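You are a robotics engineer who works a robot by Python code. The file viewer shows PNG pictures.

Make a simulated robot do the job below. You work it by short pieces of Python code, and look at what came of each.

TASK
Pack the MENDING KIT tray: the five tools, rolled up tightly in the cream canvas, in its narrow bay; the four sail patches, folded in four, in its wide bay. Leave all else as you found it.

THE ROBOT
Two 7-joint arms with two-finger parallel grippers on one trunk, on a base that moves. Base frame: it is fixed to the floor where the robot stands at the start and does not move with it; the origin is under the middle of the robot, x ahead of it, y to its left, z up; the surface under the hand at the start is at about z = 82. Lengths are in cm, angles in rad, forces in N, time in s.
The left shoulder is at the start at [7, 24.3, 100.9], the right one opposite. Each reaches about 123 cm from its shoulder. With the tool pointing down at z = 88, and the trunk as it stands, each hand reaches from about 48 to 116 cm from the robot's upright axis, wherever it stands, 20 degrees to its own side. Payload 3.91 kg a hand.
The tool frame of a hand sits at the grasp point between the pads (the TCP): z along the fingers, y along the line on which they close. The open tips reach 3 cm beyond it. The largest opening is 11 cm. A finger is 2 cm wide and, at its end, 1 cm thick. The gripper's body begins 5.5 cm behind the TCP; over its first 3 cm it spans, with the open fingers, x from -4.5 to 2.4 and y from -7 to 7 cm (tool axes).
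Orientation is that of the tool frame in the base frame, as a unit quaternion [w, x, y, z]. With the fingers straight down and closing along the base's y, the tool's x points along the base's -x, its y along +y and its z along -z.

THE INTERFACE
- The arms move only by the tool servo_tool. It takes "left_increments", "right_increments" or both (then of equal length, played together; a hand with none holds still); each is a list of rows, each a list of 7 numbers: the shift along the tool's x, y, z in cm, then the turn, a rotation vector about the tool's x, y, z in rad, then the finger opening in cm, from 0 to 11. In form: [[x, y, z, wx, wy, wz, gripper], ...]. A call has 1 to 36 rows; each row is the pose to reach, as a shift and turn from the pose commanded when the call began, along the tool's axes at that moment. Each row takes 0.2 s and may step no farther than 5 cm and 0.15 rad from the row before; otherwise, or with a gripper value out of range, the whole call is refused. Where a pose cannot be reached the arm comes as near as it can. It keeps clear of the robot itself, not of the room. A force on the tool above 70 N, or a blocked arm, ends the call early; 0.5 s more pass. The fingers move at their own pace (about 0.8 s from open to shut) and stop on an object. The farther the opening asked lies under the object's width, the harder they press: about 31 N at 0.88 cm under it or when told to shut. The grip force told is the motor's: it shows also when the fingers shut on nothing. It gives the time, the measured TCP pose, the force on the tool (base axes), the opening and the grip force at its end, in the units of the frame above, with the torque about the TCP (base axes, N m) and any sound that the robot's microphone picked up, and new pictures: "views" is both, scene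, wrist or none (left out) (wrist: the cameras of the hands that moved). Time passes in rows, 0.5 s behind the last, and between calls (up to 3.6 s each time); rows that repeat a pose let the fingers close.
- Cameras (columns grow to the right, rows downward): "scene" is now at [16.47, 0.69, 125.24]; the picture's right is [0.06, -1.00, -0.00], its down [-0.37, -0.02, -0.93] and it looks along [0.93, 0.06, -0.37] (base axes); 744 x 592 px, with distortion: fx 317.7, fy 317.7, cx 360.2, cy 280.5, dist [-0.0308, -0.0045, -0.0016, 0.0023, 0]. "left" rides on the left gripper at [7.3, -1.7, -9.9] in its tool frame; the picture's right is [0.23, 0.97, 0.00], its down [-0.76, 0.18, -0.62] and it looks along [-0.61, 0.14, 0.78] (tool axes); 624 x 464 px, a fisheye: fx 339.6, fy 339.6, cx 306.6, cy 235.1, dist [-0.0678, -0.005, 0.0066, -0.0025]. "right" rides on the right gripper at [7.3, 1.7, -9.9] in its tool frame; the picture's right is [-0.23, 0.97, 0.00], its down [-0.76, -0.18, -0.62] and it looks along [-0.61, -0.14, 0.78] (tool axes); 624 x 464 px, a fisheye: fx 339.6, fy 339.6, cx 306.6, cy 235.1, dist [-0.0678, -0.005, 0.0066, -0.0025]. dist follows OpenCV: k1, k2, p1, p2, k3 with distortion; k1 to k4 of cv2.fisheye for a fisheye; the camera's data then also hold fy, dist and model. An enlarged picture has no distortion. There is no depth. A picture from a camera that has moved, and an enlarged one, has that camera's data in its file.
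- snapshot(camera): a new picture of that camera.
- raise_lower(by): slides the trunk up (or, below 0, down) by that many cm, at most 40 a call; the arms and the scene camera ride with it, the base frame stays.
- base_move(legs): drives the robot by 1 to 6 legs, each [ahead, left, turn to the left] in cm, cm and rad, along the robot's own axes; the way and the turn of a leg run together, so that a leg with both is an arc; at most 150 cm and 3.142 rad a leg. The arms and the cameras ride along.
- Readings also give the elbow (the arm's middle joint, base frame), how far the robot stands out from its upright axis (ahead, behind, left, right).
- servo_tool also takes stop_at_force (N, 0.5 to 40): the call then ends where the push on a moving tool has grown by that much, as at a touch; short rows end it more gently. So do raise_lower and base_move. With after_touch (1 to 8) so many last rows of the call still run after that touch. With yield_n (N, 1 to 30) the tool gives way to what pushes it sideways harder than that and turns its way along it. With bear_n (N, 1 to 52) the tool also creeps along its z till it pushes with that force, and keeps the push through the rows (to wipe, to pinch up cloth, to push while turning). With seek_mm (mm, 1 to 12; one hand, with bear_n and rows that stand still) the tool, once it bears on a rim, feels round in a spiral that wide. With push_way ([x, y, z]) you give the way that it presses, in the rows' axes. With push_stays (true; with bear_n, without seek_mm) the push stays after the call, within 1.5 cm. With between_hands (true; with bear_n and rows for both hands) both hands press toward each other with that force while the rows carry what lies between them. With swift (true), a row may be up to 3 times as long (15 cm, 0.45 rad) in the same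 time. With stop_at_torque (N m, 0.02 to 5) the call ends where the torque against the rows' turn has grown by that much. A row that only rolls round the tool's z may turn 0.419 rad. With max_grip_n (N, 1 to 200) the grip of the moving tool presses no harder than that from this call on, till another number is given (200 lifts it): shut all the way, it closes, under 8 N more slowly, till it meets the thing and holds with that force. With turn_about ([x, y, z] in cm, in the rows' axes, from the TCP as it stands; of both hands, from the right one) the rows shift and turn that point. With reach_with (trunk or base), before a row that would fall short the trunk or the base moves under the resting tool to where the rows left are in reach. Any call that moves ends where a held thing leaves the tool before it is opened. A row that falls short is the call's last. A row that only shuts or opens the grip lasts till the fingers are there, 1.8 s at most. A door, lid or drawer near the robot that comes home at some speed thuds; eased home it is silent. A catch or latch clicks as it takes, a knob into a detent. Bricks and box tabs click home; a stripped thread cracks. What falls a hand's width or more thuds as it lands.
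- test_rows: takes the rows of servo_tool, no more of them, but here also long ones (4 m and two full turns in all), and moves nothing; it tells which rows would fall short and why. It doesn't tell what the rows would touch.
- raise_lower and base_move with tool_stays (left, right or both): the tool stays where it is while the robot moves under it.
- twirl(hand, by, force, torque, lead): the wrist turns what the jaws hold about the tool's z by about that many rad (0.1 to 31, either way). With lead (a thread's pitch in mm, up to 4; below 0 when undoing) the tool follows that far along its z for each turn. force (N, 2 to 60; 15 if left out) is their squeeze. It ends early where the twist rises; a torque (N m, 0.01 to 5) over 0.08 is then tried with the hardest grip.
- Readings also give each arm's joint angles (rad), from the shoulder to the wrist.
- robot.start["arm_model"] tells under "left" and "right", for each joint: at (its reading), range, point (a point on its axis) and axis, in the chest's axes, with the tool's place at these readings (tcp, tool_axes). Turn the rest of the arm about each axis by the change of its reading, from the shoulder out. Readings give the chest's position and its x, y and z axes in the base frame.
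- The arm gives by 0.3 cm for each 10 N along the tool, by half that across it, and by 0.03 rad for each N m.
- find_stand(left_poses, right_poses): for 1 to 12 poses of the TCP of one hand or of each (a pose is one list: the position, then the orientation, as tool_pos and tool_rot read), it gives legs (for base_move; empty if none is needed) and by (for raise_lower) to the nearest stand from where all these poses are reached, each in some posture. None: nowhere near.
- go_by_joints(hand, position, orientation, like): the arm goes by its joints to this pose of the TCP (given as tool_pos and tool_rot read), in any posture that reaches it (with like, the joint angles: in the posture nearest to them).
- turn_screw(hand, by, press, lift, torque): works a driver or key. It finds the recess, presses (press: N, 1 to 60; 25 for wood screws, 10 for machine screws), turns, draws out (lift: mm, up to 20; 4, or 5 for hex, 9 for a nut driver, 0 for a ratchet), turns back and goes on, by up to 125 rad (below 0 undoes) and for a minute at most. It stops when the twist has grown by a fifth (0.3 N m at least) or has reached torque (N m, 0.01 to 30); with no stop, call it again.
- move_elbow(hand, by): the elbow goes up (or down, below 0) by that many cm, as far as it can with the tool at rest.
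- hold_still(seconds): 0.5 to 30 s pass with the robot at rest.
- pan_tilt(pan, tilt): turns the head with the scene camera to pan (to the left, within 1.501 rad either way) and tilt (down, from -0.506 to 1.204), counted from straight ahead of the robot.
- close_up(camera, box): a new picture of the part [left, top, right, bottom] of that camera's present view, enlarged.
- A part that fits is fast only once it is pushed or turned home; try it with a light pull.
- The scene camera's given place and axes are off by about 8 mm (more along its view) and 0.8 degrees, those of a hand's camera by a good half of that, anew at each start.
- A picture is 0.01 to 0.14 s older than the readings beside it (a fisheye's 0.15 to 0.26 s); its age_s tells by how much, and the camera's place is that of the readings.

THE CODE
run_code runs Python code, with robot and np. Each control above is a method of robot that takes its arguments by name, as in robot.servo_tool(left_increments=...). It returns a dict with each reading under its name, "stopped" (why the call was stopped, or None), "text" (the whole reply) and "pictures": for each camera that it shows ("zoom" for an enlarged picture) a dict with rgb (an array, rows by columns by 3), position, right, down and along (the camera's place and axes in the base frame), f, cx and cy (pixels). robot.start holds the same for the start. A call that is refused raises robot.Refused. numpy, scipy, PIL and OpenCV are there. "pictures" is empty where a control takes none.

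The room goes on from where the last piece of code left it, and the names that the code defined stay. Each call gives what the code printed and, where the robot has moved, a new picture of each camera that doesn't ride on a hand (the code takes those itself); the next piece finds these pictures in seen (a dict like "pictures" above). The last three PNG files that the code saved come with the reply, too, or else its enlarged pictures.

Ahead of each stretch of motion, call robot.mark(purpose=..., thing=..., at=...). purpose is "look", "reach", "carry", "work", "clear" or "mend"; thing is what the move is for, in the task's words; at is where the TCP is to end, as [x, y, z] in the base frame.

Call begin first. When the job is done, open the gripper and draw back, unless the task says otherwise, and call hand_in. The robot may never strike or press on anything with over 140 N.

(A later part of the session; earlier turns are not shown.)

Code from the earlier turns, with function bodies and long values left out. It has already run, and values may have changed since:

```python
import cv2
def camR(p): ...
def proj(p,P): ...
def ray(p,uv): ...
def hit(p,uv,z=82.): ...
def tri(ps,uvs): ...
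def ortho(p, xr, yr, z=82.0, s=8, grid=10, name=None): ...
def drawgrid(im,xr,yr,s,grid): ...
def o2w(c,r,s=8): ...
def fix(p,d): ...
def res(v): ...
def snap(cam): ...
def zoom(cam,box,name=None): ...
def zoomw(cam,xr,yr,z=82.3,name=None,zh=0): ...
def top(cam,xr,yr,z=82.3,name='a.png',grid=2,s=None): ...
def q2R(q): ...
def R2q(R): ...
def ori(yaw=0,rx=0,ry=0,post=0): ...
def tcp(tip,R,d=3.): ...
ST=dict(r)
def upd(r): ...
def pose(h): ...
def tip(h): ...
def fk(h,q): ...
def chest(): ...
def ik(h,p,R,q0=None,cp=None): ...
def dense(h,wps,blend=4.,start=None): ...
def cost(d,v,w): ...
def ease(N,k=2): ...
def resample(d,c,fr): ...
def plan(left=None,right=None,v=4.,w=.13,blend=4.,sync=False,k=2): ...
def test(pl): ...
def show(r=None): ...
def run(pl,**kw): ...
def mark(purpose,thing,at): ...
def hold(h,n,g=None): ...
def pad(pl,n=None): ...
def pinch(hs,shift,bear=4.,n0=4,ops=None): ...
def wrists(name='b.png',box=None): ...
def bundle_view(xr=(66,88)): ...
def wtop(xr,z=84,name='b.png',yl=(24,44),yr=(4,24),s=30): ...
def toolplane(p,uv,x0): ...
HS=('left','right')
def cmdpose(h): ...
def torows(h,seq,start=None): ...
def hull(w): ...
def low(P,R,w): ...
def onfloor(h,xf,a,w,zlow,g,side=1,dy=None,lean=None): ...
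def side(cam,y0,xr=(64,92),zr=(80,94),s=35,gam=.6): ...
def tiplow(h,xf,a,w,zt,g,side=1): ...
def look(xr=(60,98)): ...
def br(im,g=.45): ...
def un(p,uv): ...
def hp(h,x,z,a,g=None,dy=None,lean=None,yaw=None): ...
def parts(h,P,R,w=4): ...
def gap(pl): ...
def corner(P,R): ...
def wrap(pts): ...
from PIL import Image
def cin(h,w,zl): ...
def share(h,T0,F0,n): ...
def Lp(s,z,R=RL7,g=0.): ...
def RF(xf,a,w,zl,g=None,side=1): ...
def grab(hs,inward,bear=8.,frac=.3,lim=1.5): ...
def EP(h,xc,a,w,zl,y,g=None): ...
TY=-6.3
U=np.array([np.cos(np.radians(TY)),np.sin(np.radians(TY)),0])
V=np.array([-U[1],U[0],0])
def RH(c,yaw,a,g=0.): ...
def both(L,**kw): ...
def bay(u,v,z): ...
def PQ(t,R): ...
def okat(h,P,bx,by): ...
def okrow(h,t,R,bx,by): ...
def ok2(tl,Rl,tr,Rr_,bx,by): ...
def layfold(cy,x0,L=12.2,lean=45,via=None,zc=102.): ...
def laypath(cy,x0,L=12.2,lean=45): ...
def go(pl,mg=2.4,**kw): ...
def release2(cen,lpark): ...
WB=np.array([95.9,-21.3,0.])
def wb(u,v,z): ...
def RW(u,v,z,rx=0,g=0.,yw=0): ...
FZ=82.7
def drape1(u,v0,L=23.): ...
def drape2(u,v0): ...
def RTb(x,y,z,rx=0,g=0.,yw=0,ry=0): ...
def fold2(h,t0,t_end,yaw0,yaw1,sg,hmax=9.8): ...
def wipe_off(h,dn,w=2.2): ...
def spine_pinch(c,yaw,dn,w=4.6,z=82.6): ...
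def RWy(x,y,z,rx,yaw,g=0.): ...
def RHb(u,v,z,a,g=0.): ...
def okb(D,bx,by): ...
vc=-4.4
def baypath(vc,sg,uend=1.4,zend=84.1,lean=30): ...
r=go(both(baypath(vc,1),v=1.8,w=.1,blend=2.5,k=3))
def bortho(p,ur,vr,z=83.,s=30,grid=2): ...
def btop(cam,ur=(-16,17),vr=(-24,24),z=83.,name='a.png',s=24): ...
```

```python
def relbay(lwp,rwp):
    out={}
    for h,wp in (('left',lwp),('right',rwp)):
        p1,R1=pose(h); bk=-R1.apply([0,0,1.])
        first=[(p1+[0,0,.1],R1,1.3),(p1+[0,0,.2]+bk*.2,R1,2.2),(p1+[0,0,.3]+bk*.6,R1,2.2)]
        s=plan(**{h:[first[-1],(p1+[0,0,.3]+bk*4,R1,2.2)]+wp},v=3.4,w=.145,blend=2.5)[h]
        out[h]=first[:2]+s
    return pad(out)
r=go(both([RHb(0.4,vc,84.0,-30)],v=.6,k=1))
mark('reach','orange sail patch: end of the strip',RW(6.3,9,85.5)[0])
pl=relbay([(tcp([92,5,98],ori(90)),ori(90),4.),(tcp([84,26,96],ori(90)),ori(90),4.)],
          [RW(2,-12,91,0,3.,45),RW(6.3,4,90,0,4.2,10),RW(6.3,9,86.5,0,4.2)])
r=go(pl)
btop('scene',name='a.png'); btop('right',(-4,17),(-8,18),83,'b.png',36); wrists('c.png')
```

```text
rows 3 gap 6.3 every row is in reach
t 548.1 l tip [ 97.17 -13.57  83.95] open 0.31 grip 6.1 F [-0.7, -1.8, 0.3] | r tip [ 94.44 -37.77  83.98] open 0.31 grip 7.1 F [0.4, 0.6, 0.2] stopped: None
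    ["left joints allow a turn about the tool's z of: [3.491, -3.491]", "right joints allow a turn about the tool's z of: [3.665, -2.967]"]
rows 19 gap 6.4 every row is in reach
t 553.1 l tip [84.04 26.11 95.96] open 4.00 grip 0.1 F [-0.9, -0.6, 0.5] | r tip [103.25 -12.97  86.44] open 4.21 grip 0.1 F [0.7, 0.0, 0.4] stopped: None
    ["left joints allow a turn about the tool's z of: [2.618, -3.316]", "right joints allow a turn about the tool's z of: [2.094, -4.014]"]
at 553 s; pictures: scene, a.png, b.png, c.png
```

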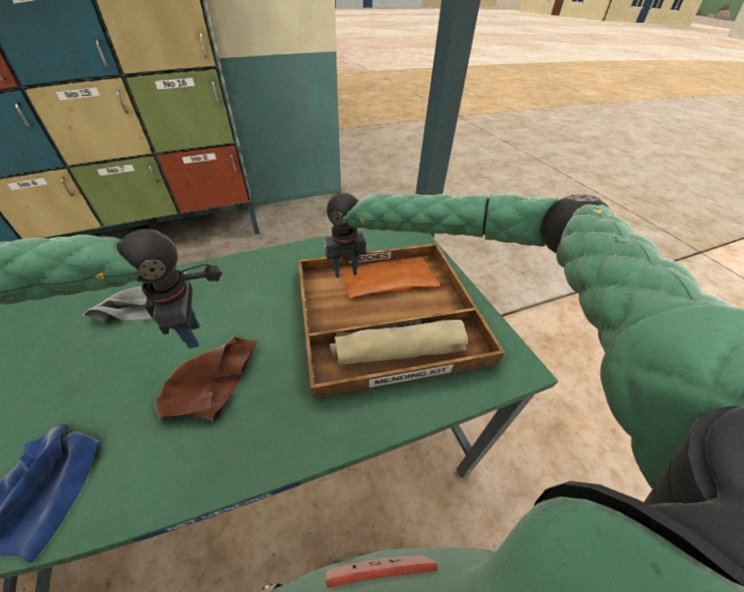

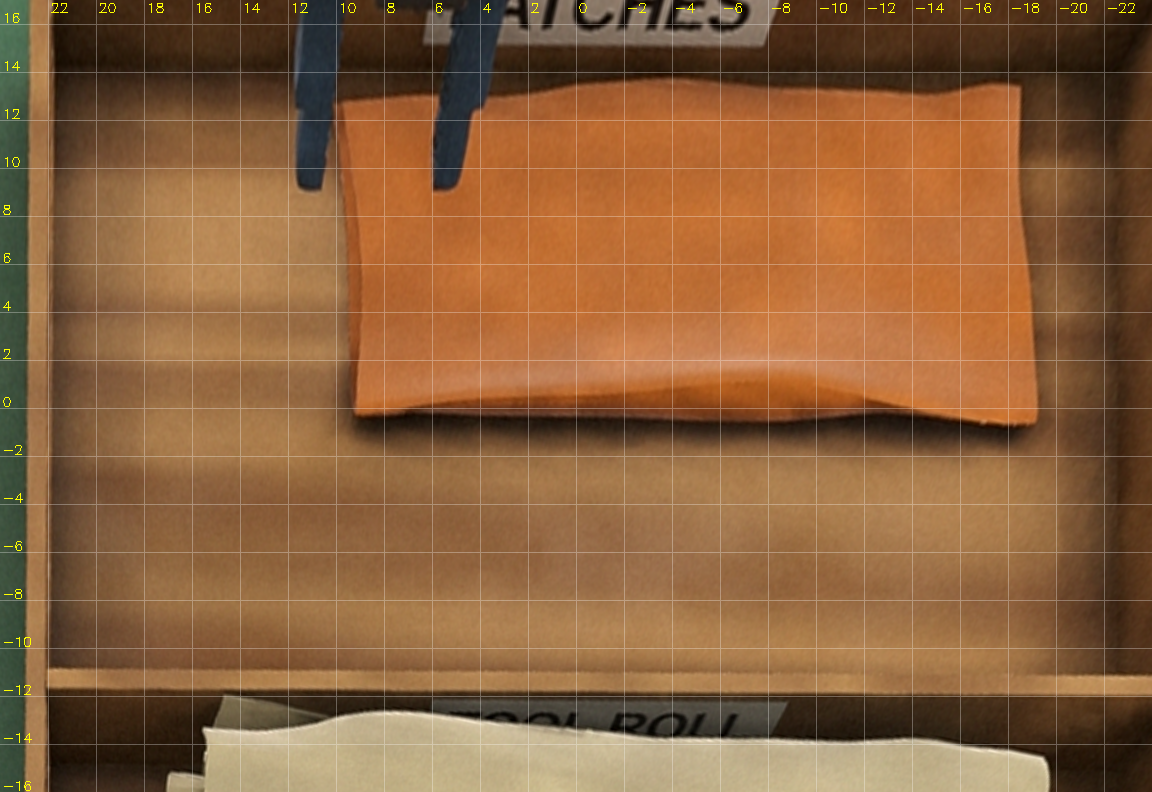

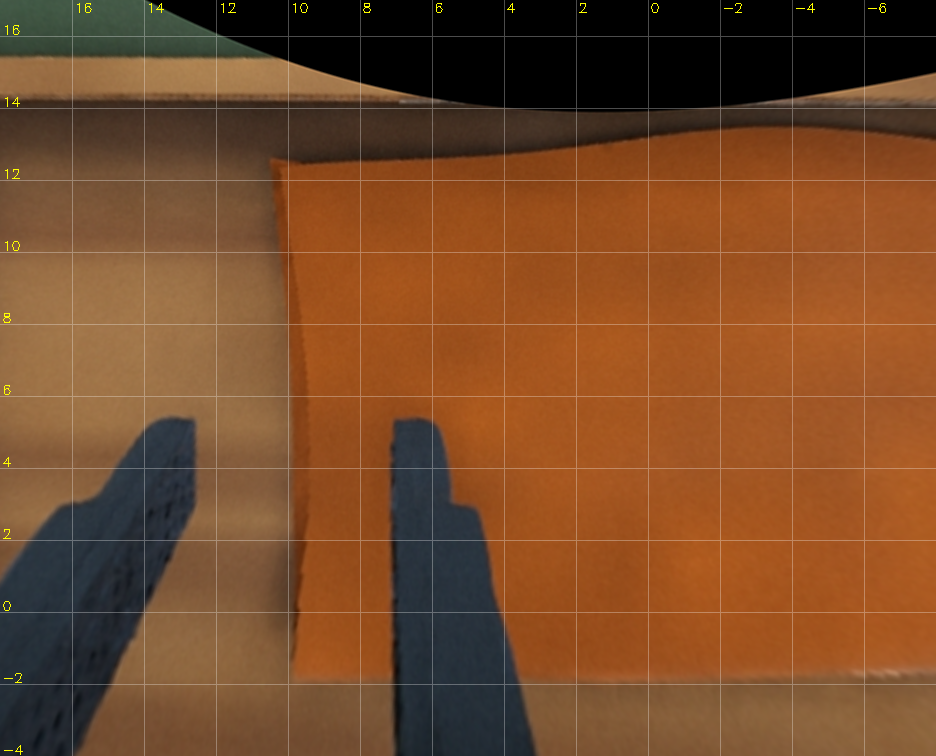

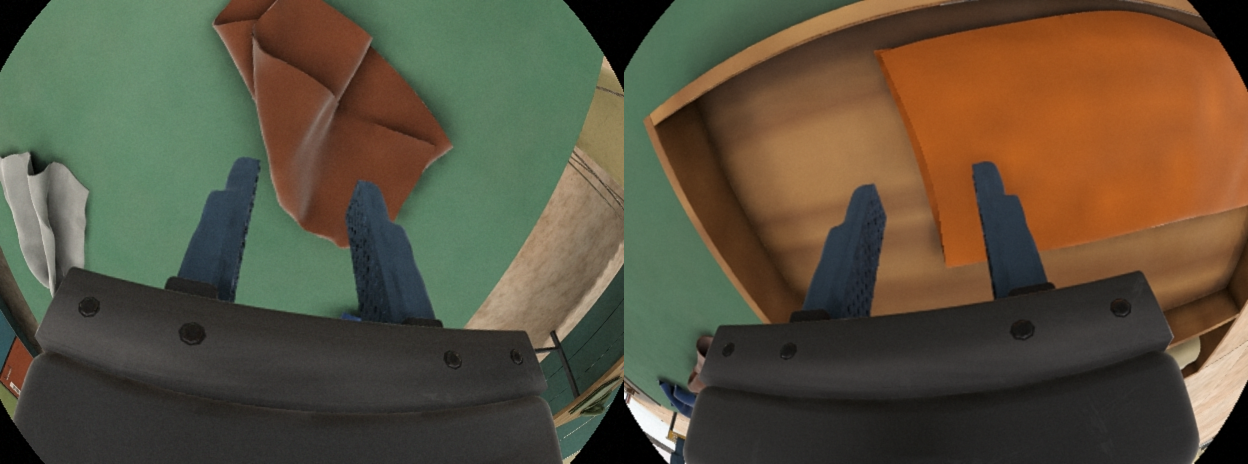

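```python
def endpinch(u,vedge,w=4.2,bear=8,frac=.4,zf=FZ):
    vcn=vedge+.35-w/2
    pl=plan(right=[RW(u,vcn,zf+1.8,-2.2,w),RW(u,vcn,zf+.65,-2.2,w)],v=1.6,blend=1)
    go(pad(pl,len(pl['right'])+1))
    r=grab(['right'],{'right':-V},bear=bear,frac=frac)
    t=tip('right'); print('uv',(t-WB)@U,(t-WB)@V,ST['right_opening'])
endpinch(5.8,9.9)
zoom('right',[170,60,470,280],'a.png'); btop('scene',(-6,17),(-24,16),name='b.png')
```

```text
rows 6 gap 28.7 every row is in reach
t 554.8 l tip [84.02 26.04 95.92] open 4.00 grip 0.0 F [-0.5, -0.6, 0.5] | r tip [102.51 -13.89  83.39] open 4.21 grip 0.1 F [0.4, -0.1, 0.2] stopped: None
    ["right joints allow a turn about the tool's z of: [2.094, -4.014]"]
t 555.9 l tip [84.01 26.08 95.9 ] open 4.00 grip 0.0 F [-0.5, -0.5, 0.6] | r tip [102.53 -13.97  82.92] open 4.21 grip 0.0 F [-0.4, 0.8, 8.1] stopped: None
    ['left_mean force: [-0.75, -0.45, 0.45]', 'right_mean force: [0.43, 0.3, 4.69]', "right joints allow a turn about the tool's z of: [2.094, -4.014]"]
{'right': (2.23, array([-0.8,  0.9,  7.9]))}
t 556.7 l tip [84.   26.05 95.94] open 4.00 grip 0.0 F [-0.8, -0.5, 0.3] | r tip [102.53 -13.98  82.94] open 4.21 grip 0.2 F [-0.5, -0.3, 7.7] stopped: None
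    ['left_mean force: [-0.7, -0.42, 0.37]', 'right_mean force: [-1.22, -0.37, 6.88]', "right joints allow a turn about the tool's z of: [2.094, -4.014]"]
{'right': (-1.53, array([-0.9, -0.2,  7.5]))}
t 558.7 l tip [84.02 26.09 95.91] open 4.00 grip 0.0 F [-0.8, -0.3, 0.4] | r tip [102.37 -15.53  82.98] open 0.81 grip 17.5 F [0.8, 2.6, 8.1] stopped: None
    ['left_mean force: [-0.87, -0.35, 0.39]', 'right_mean force: [0.63, 2.35, 8.11]', "right joints allow a turn about the tool's z of: [2.094, -4.014]"]
uv 5.79304038680689 6.443221302668412 0.81
at 559 s; pictures: scene, a.png, b.png
```

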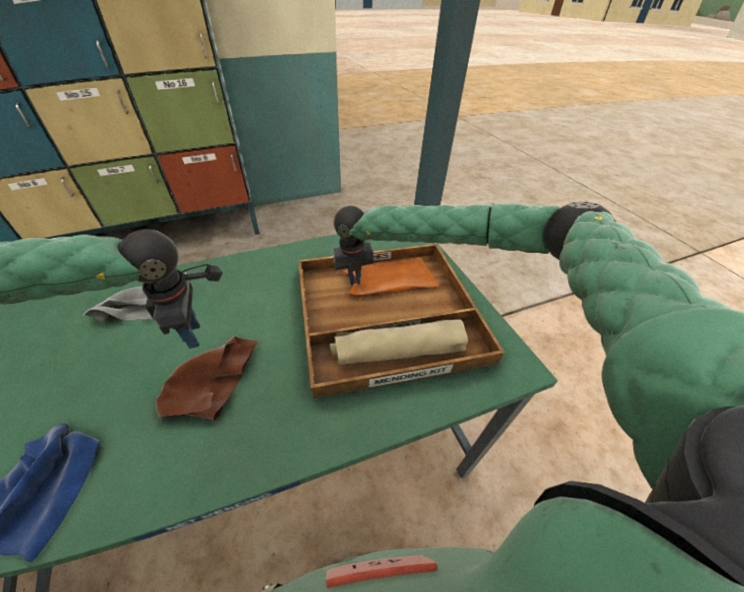

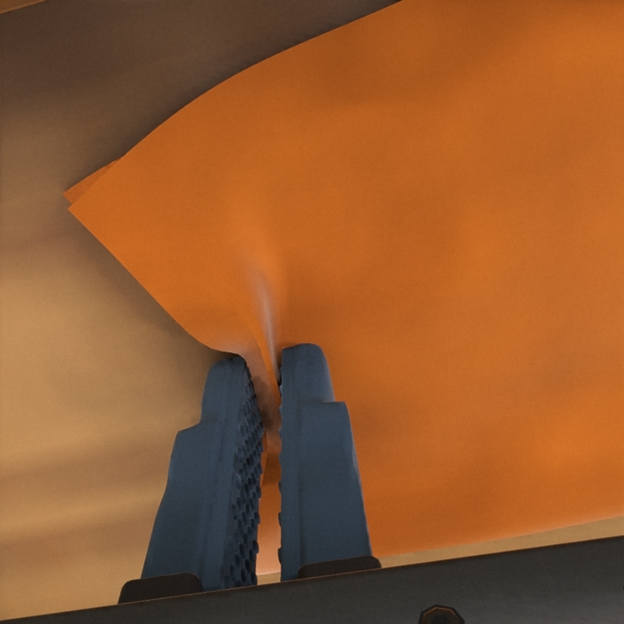

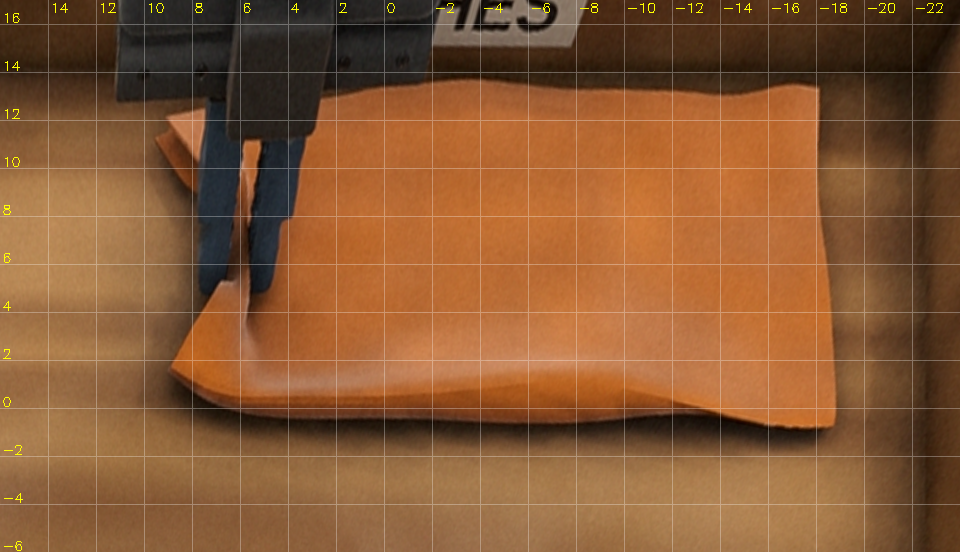

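```python
def foldb(u1,v1,sg=1,hmax=9.8,z0=FZ,zend=None):
    t0=tip('right').copy(); te=wb(u1,v1,0); W=[]
    for f,z,a in [(.07,.41,0),(.24,.82,0),(.5,1.,5),(.76,.85,14),(.94,.49,22),(1.,.2,25)]:
        c=t0*(1-f)+te*f; c[2]=z0+z*hmax; R=ori(-180,sg*a,0,TY); W.append((tcp(c,R),R,0.))
    return plan(right=W,v=2.2,w=.1,blend=2.5,k=3)
mark('work','orange sail patch: fold in four',RW(6.1,-15.2,84.7,25)[0])
r=go(foldb(6.1,-15.2))
btop('scene',(-6,17),(-24,6),name='a.png',s=32); btop('right',(-4,17),(-24,0),83.5,'b.png',36); 
```

```text
rows 17 gap 30.2 every row is in reach
t 563.0 l tip [84.03 25.92 95.94] open 4.00 grip 0.1 F [-0.7, -0.4, 0.1] | r tip [100.29 -37.13  84.53] open 0.70 grip 14.2 F [0.5, -0.1, -0.2] stopped: None
    ["right joints allow a turn about the tool's z of: [2.618, -3.316]"]
at 563 s; pictures: scene, a.png, b.png
```

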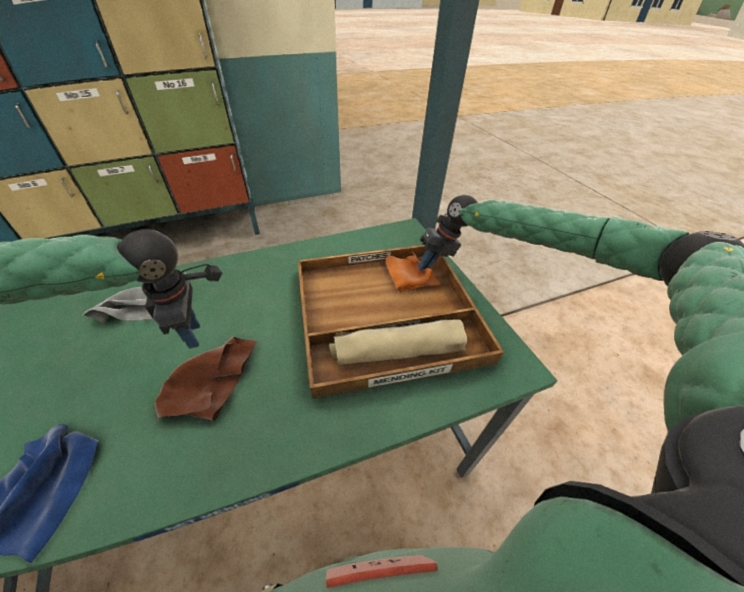

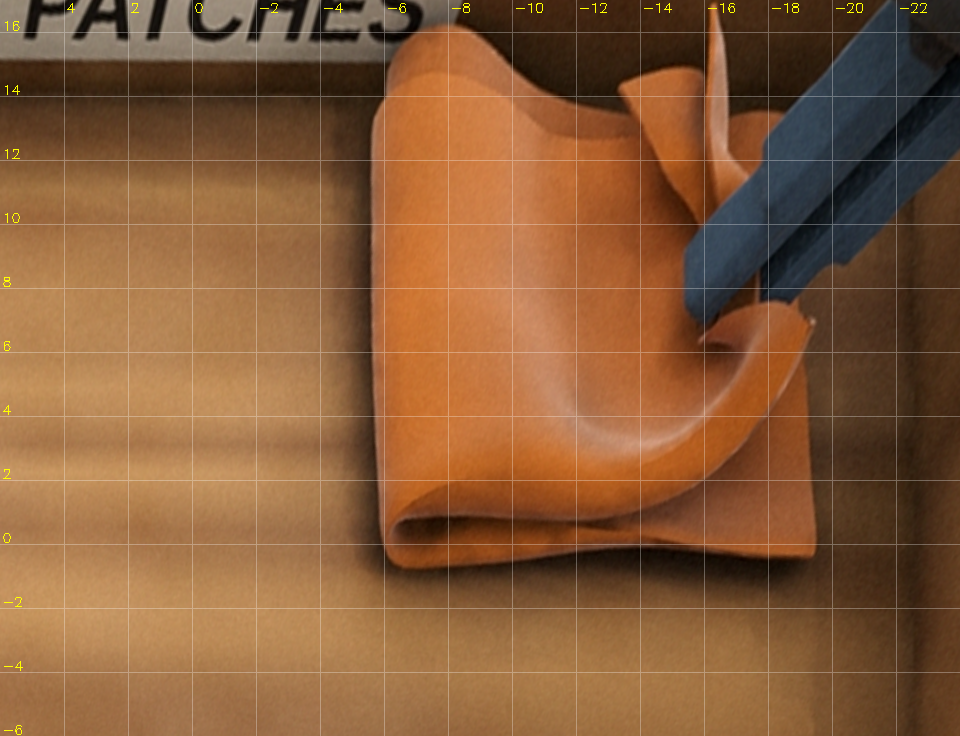

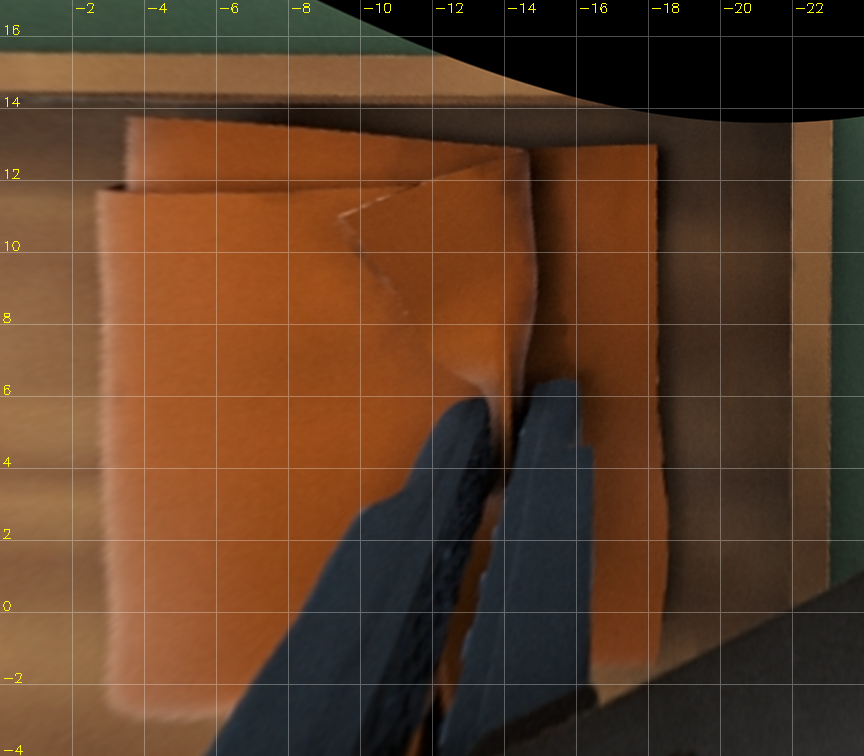

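```python
def uvz(h='right'):
    t=tip(h); return (t-WB)@U,(t-WB)@V,t[2]
def wipeb(wp,sg=1,dz=0):
    u,v,z=uvz()
    W=[RW(u,v-sg*d,zz+dz,sg*a,g) for d,zz,g,a in [(.3,84.5,1.3,25),(.9,84.4,2.2,20),(1.8,83.9,2.2,13),(2.9,83.6,2.,6),(3.7,83.6,1.8,0),(4.0,83.8,1.8,-3),(4.0,85,1.8,-4)]]
    return {'right':W[:-1]+plan(right=[W[-1]]+wp,v=3.4,w=.14,blend=2)['right']}
u,v,z=uvz()
W=[RW(u,v-d,zz,a,g) for d,zz,g,a in [(.3,84.5,1.3,25),(.9,84.4,2.2,20),(1.8,83.9,2.2,13),(2.9,83.6,2.,6),(3.7,83.6,1.8,0),(4.0,83.8,1.8,-3),(4.0,85,1.8,-4),(3.8,88,1.8,-3),(3,91,1.8,0),(2.5,92,1.8,0)]]
r=go({'right':W})
btop('scene',(-6,17),(-24,6),name='a.png',s=32); btop('right',(-4,17),(-24,0),83.5,'b.png',36); 
```

```text
rows 10 gap 52.0 every row is in reach
t 565.6 l tip [84.05 25.92 95.92] open 4.00 grip 0.0 F [-0.6, -0.4, 0.3] | r tip [ 99.96 -39.68  92.03] open 1.79 grip 0.0 F [0.4, 0.1, -0.1] stopped: None
    ["right joints allow a turn about the tool's z of: [2.269, -3.491]"]
at 566 s; pictures: scene, a.png, b.png
```

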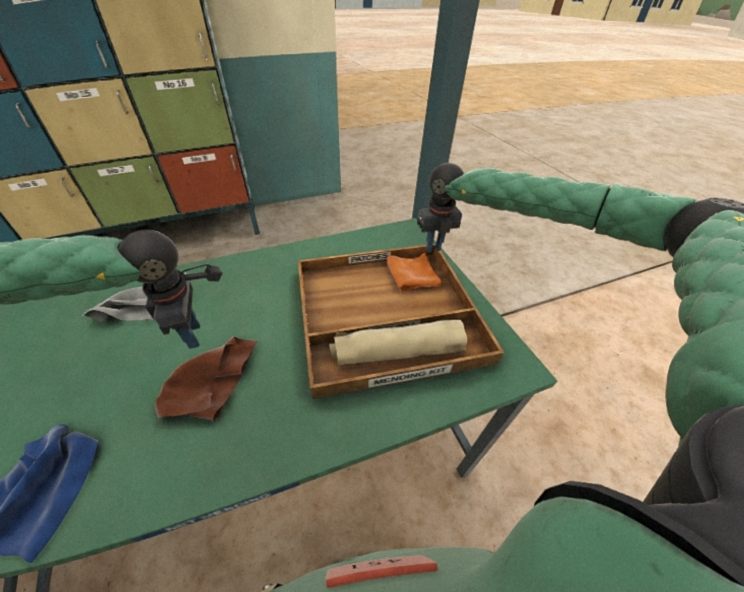

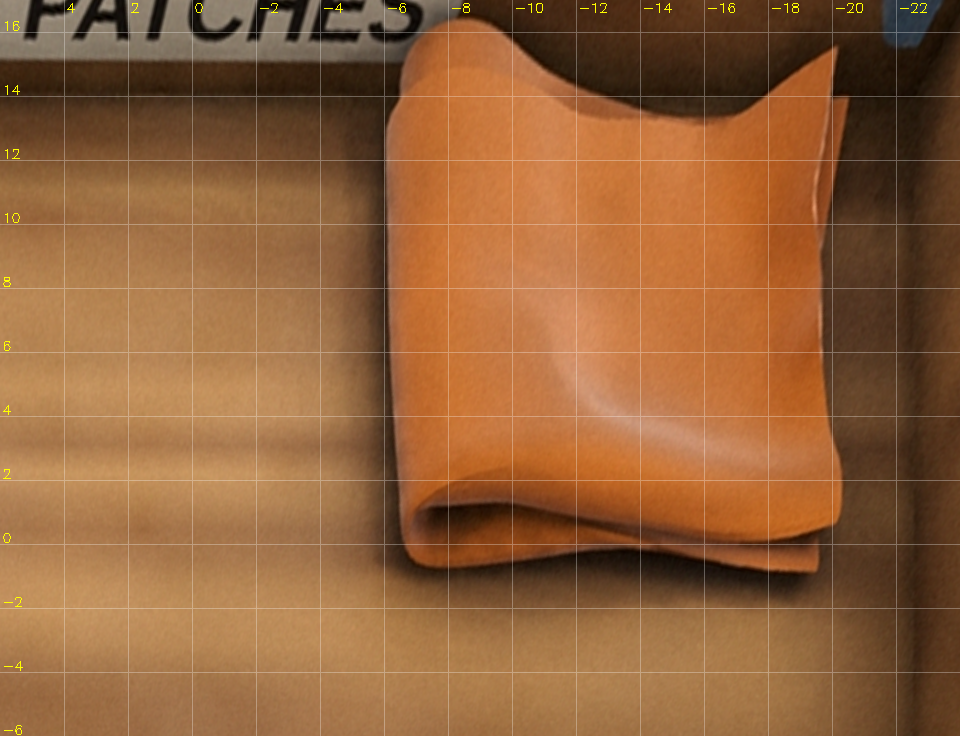

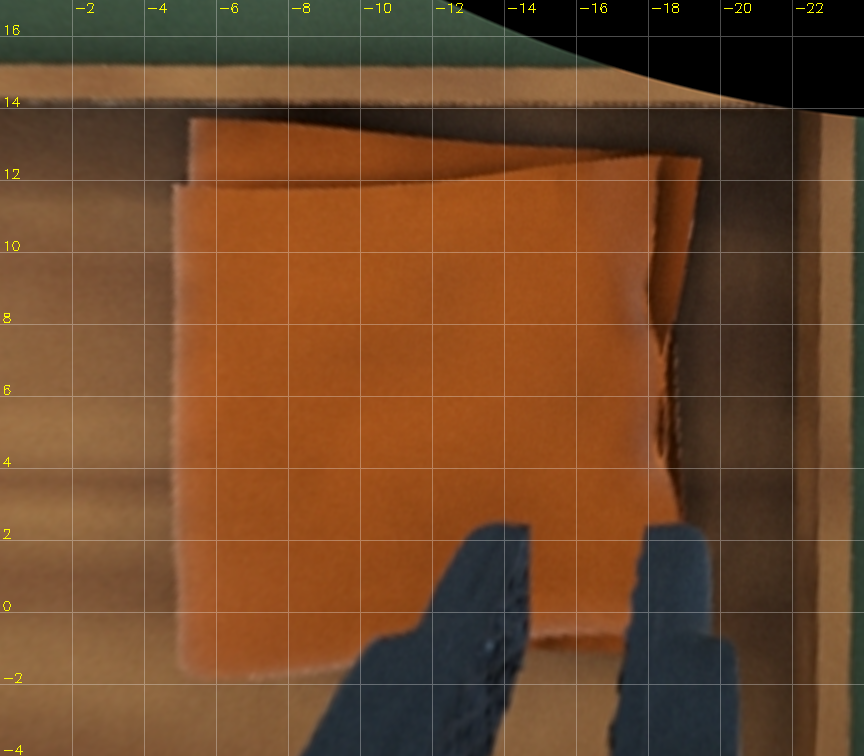

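```python
zoomw('scene',(68,97),(11,41),z=82,zh=3,name='a.png')
ortho(snap('left'),(66,98),(10,42),z=82.5,s=28,grid=2,name='b.png')
zoom('left',[190,0,480,260],'c.png')
```

```text
at 566 s; pictures: a.png, b.png, c.png
```

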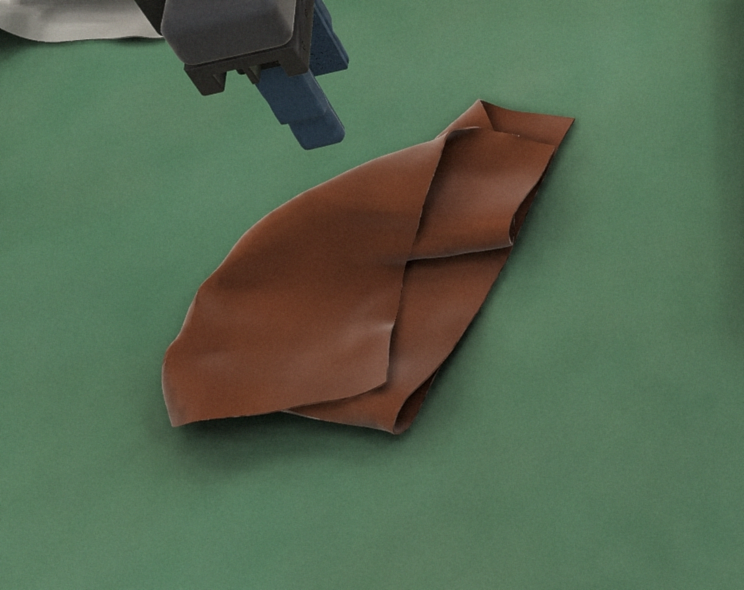

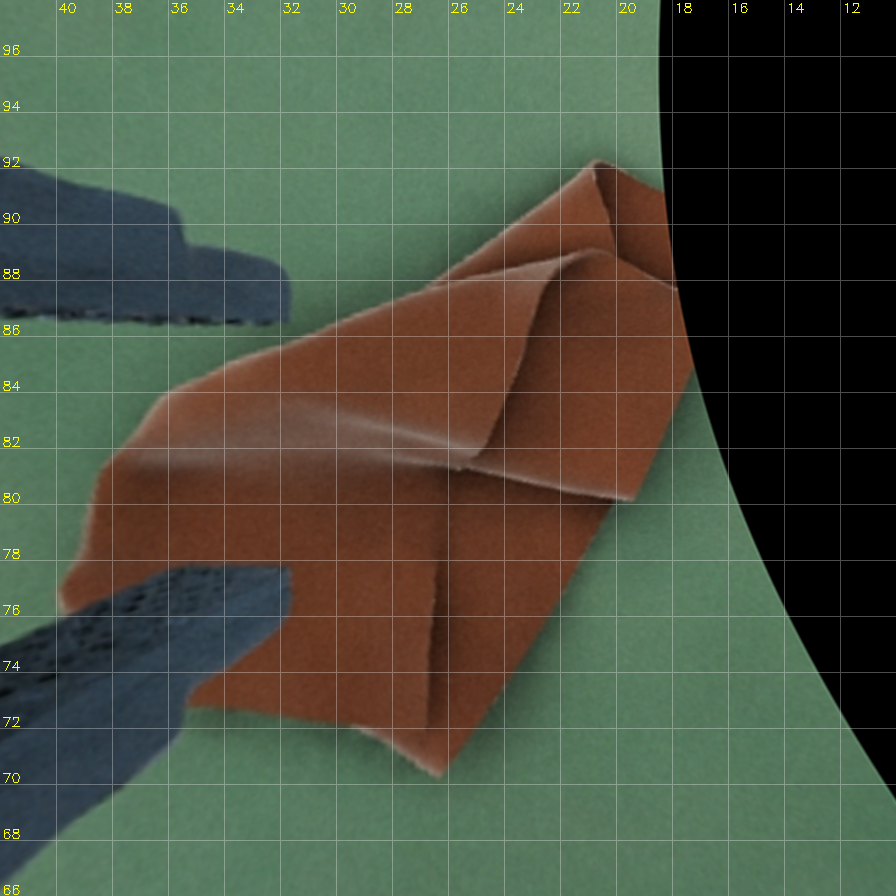

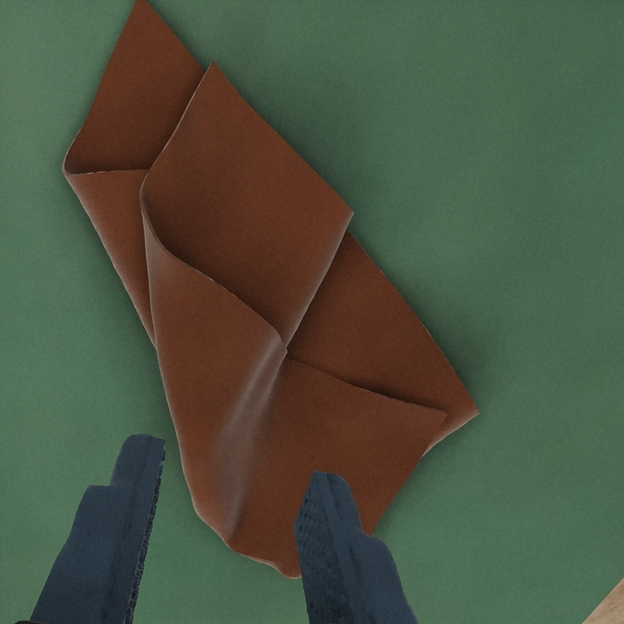

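```python
pa=zoomw('scene',(68,97),(11,41),z=82,zh=3); pc=zoom('left',[190,0,480,260])
for n,a,c in [('K3',(386,382),(446,412)),('K2',(555,146),(213,64)),('pleat',(406,262),(286,350)),('K2side',(513,244),(353,213)),('bend',(445,138),(143,195)),('tube',(398,432),(479,413))]:
    print(n,tri([pa,pc],[a,c]))
from scipy.spatial.distance import cdist
for yl,yr in [(180,-112),(0,-112),(180,68),(0,68)]:
    Rl,Rr_=ori(yl),ori(yr)
    print(yl,yr,cdist(parts('left',tcp([75,28.5,82.6],Rl),Rl,4.),parts('right',tcp([85.6,19.1,82.6],Rr_),Rr_,4.)).min())
```

```text
K3 (array([73.07 , 26.037, 84.713]), [0.02, 0.02])
K2 (array([86.825, 16.307, 83.553]), [0.1, 0.1])
pleat (array([81.362, 25.434, 83.215]), [0.04, 0.04])
K2side (array([80.332, 19.309, 83.609]), [0.13, 0.13])
bend (array([88.282, 21.54 , 85.581]), [0.95, 0.95])
tube (array([70.717, 25.94 , 83.414]), [0.18, 0.18])
180 -112 4.01808750774458
0 -112 4.01808750774458
180 68 4.018087507744579
0 68 4.018087507744579
at 566 s; pictures: 996_zoom.png, 997_zoom.png
```

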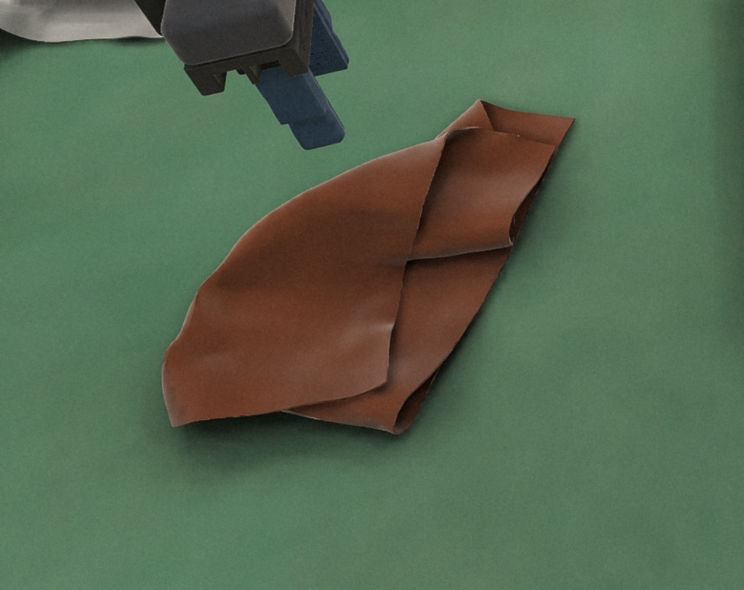

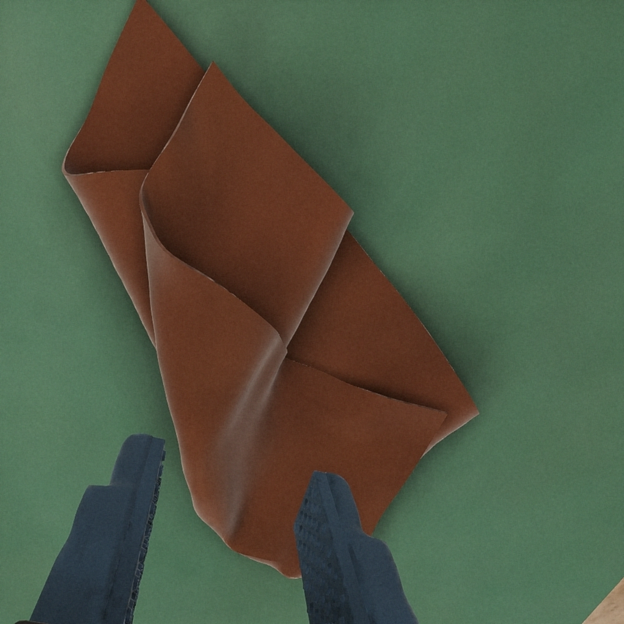

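```python
Rl,Rr_=ori(180),ori(-114)
dR=np.array([-np.cos(np.radians(24)),np.sin(np.radians(24)),0])
mark('reach','brown sail patch: two corners',tcp([84.7,19.2,82.5],Rr_))
pl=plan(left=[(tcp([77,31,93],ori(150)),ori(150),4.),(tcp([75,29.2,87.5],Rl),Rl,4.)],
        right=[(tcp([96,-25,96],ori(-165)),ori(-165),3.),(tcp([88,12,94],ori(-120)),ori(-120),3.6),(tcp([84.7,19.2,87.5],Rr_),Rr_,3.6)],v=4.5,w=.14)
r=go(pad(pl))
ia=ortho(snap('left'),(68,84),(20,36),z=84.2,s=34,grid=2); ib=ortho(snap('right'),(77,93),(11,27),z=83.4,s=34,grid=2)
Image.fromarray(np.hstack([ia,ib])).save('a.png'); wrists('b.png')
```

```text
rows 17 gap 3.3 every row is in reach
t 570.0 l tip [74.98 29.41 87.53] open 4.00 grip 0.0 F [-0.8, -0.2, 0.3] | r tip [84.69 19.31 87.68] open 3.59 grip 0.0 F [0.6, 0.0, 0.2] stopped: None
    ["left joints allow a turn about the tool's z of: [4.363, -1.745]", "right joints allow a turn about the tool's z of: [2.967, -3.316]"]
at 570 s; pictures: scene, a.png, b.png
```

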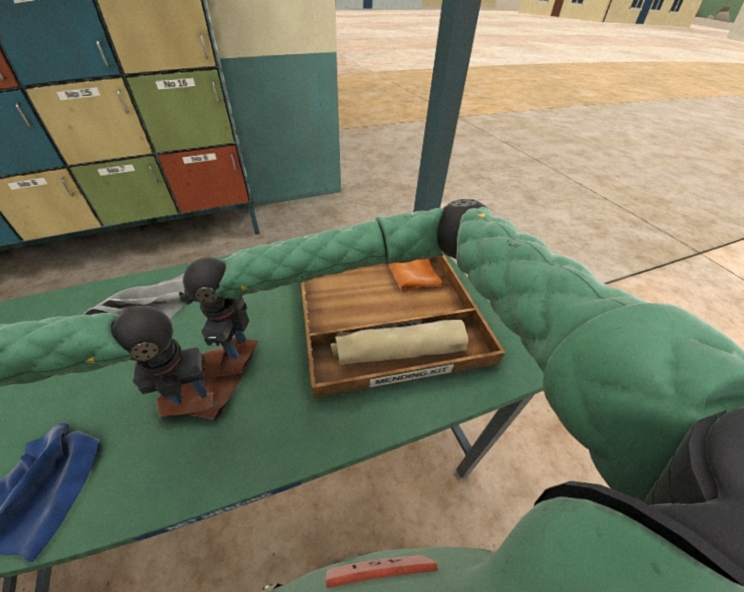

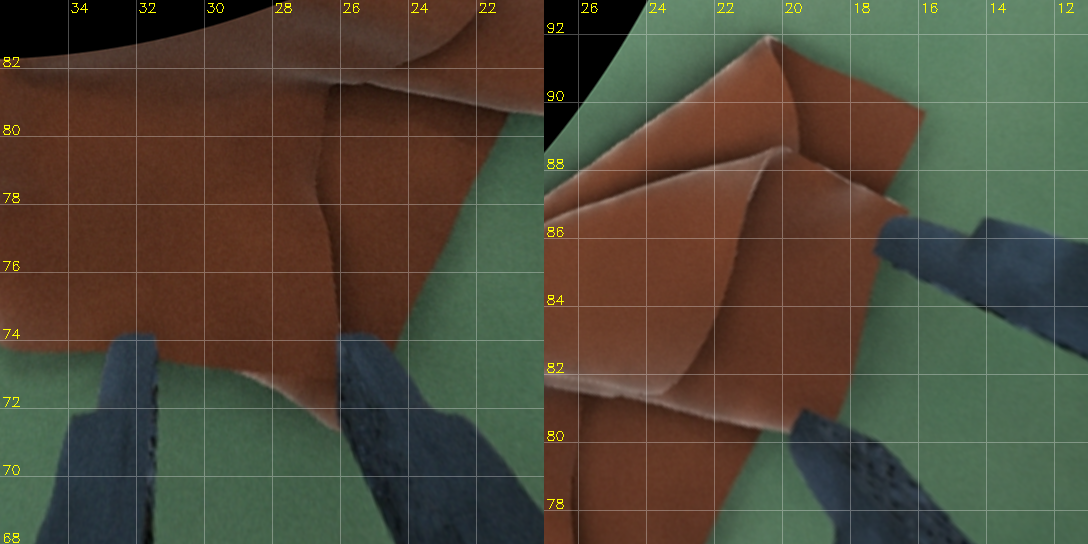

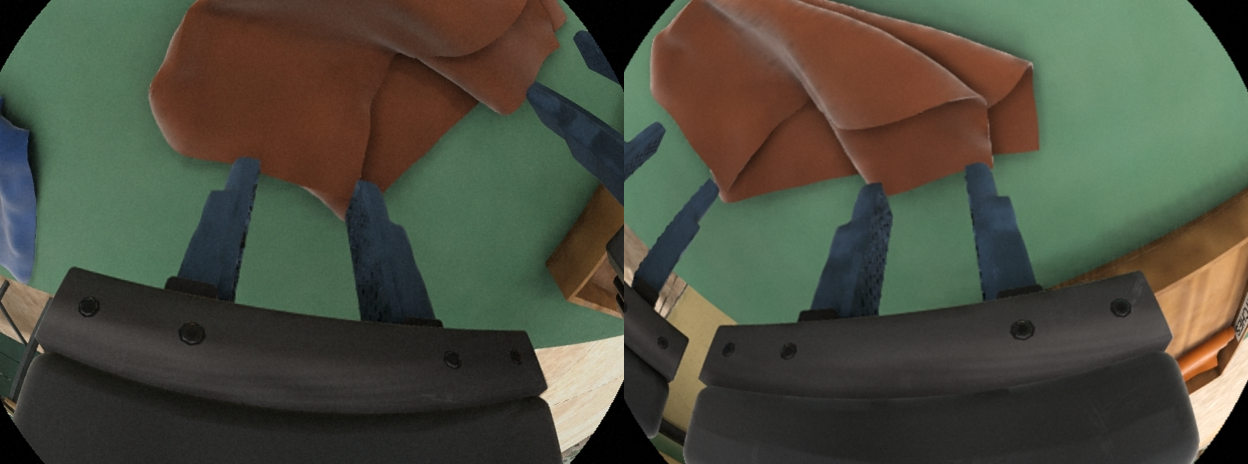

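```python
pl=plan(left=[(tcp([75.2,29.2,85],Rl),Rl,4.),(tcp([75.2,29.2,83.0],Rl),Rl,4.)],right=[(tcp([84.8,19.0,85],Rr_),Rr_,3.6),(tcp([84.8,19.0,83.2],Rr_),Rr_,3.6)],v=1.6,blend=1,sync=True)
r=go(pad(pl,len(pl['left'])+1))
r=grab(HS,{'left':np.array([0,1.,0]),'right':dR},bear=7,frac=.15)
wrists('b.png',[150,40,490,300])
```

```text
rows 6 gap 3.2 every row is in reach
t 571.6 l tip [75.19 29.12 82.96] open 4.03 grip 0.1 F [-0.7, -0.2, 0.6] | r tip [84.82 18.91 83.15] open 3.59 grip 0.0 F [0.4, 0.1, 0.4] stopped: None
    ["left joints allow a turn about the tool's z of: [4.538, -1.745]", "right joints allow a turn about the tool's z of: [3.142, -3.316]"]
t 572.7 l tip [75.17 29.14 82.43] open 4.00 grip 0.0 F [0.6, 0.1, 6.3] | r tip [84.8  18.95 82.43] open 3.59 grip 0.0 F [0.9, -0.1, 6.1] stopped: None
    ['left_mean force: [-0.5, -0.17, 1.96]', 'right_mean force: [0.52, 0.24, 1.1]', "left joints allow a turn about the tool's z of: [4.538, -1.745]", "right joints allow a turn about the tool's z of: [3.142, -3.316]"]
{'left': (-0.9, array([1.3, 0.3, 5.7])), 'right': (2.25, array([ 0.5, -0.2,  5.7]))}
t 573.7 l tip [75.19 29.13 82.43] open 4.00 grip 0.1 F [-0.4, 0.3, 6.8] | r tip [84.85 18.94 82.4 ] open 3.59 grip 0.6 F [0.9, 1.2, 5.9] stopped: None
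    ['left_mean force: [-0.9, 0.17, 4.66]', 'right_mean force: [-0.24, -0.18, 4.69]', "left joints allow a turn about the tool's z of: [4.538, -1.745]", "right joints allow a turn about the tool's z of: [3.142, -3.316]"]
{'left': (-1.06, array([0.3, 0.5, 6.2])), 'right': (2.07, array([0.5, 1.1, 5.5]))}
t 574.5 l tip [75.18 29.13 82.43] open 4.00 grip 0.1 F [0.3, 0.3, 6.5] | r tip [84.85 18.98 82.39] open 3.59 grip 0.0 F [0.4, -1.7, 6.1] stopped: None
    ['left_mean force: [-0.26, 0.06, 4.57]', 'right_mean force: [0.2, -0.85, 4.95]', "left joints allow a turn about the tool's z of: [4.538, -1.745]", "right joints allow a turn about the tool's z of: [3.142, -3.316]"]
t 576.4 l tip [75.26 29.66 82.43] open 0.42 grip 30.8 F [0.0, -3.6, 6.8] | r tip [84.43 19.18 82.39] open 0.26 grip 31.0 F [0.1, 0.5, 6.0] stopped: None
    ['left_mean force: [0.18, -3.44, 7.03]', 'right_mean force: [0.39, 0.28, 6.89]', "left joints allow a turn about the tool's z of: [4.538, -1.745]", "right joints allow a turn about the tool's z of: [3.142, -3.316]"]
at 576 s; pictures: scene, b.png
```

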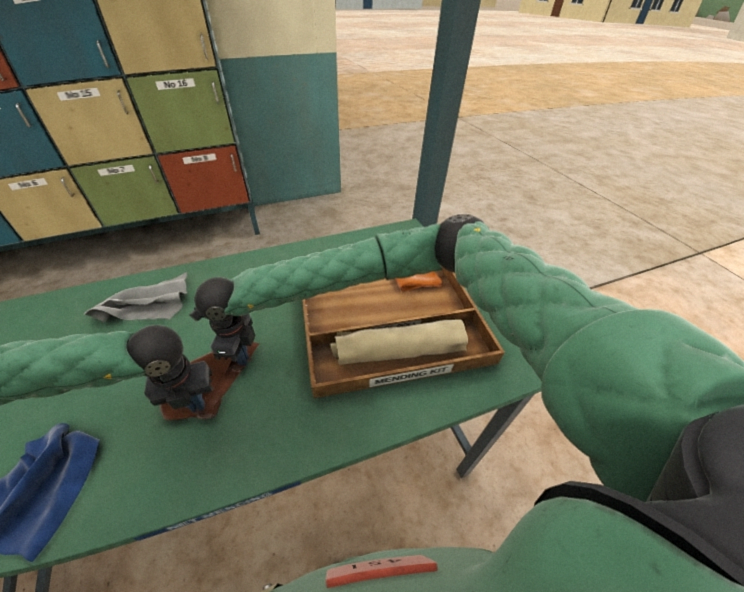

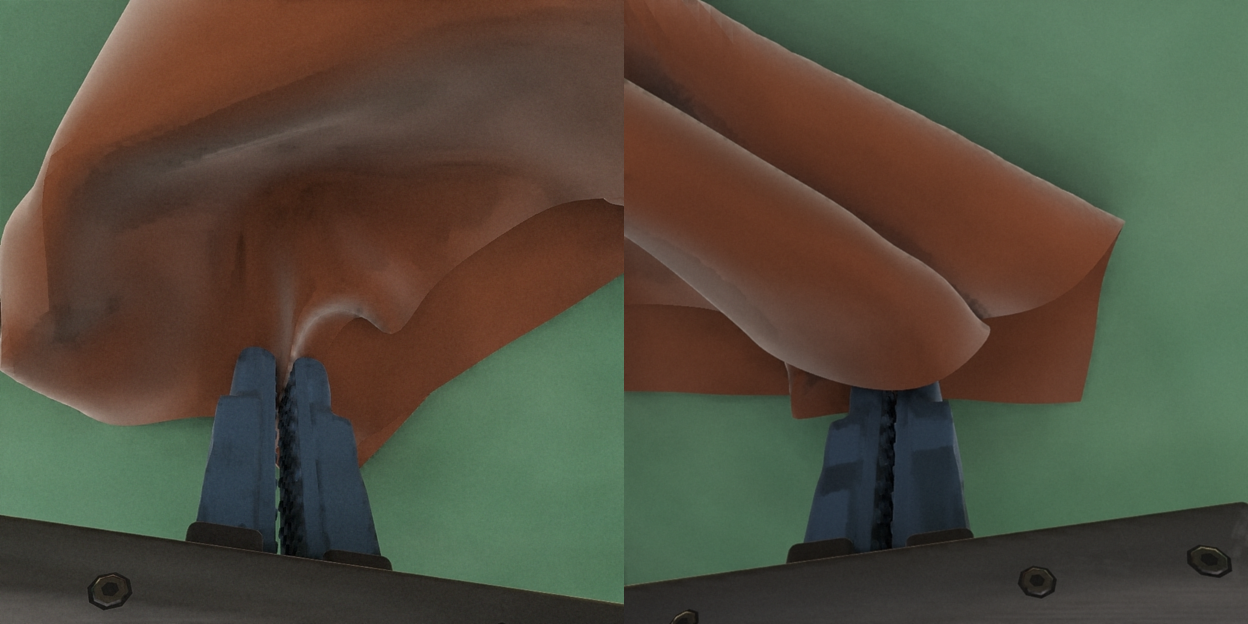

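```python
mark('mend','brown sail patch: hang it open',[76,10,114])
def P(t,yaw,g=0.,rx=0,ry=0):
    R=ori(yaw,rx,ry); return (tcp(t,R),R,g)
pl=plan(left=[P([75,30.5,87],172),P([75.5,32,98],135),P([76,32.5,111],90)],right=[P([84,17,87],-112),P([80,11.5,98],-100),P([76,9.5,111],-90)],v=3,w=.13,sync=True,k=3)
r=go(pl)
zoomw('scene',(72,80),(2,40),z=82,zh=36,name='a.png'); wrists('b.png')
```

```text
rows 16 gap 3.1 every row is in reach
t 580.8 l tip [ 75.91  32.4  110.95] open 0.39 grip 31.6 F [-0.9, -1.0, 0.0] | r tip [ 75.9    9.53 110.86] open 0.26 grip 31.0 F [0.0, 0.8, -0.1] stopped: None
    ["left joints allow a turn about the tool's z of: [2.618, -3.316]", "right joints allow a turn about the tool's z of: [2.967, -2.967]"]
at 581 s; pictures: scene, a.png, b.png
```

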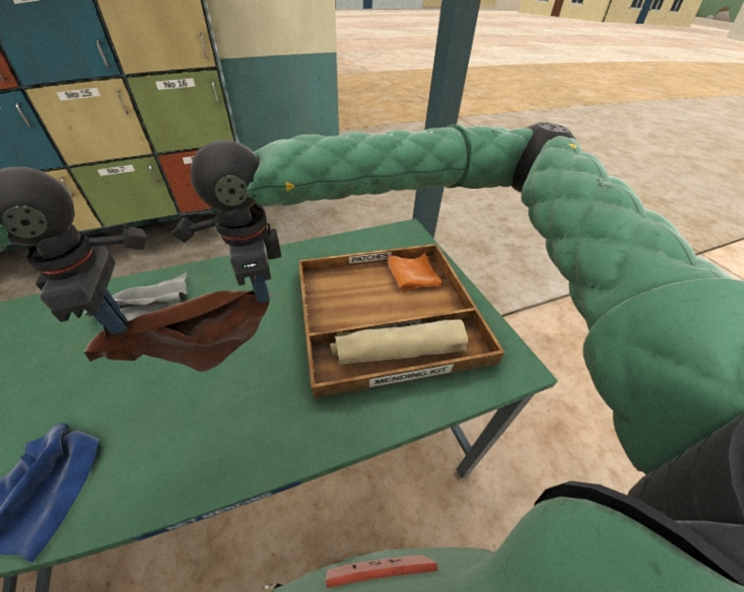

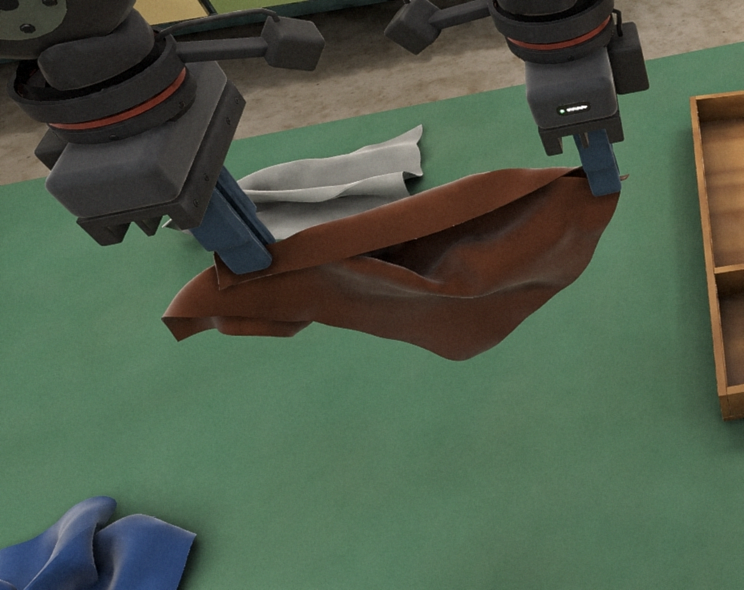

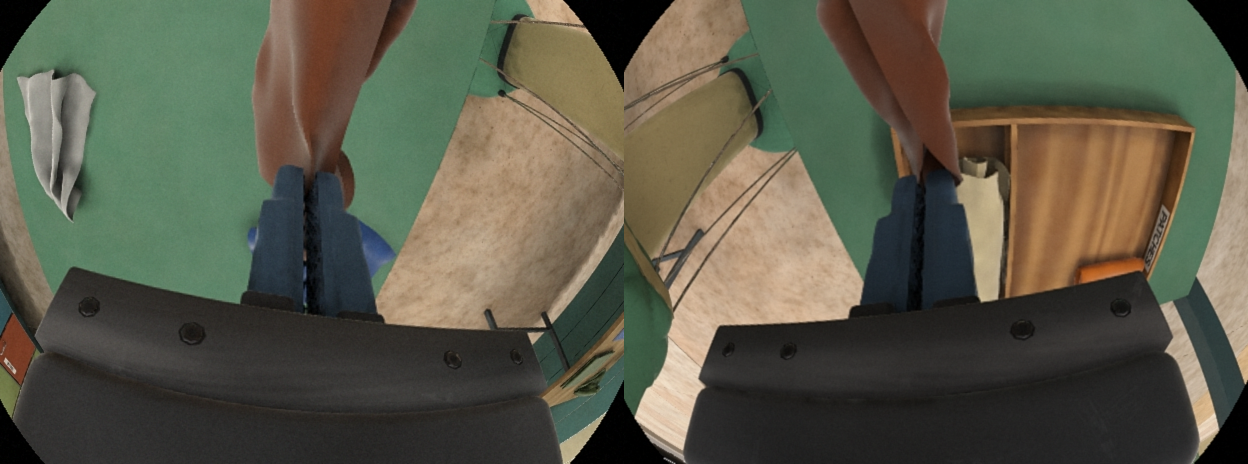

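```python
zoom('scene',[70,255,290,395],'a.png'); zoom('scene',[75,300,165,375],'b.png'); wrists('c.png',[180,0,460,230])
```

```text
at 581 s; pictures: a.png, b.png, c.png
```

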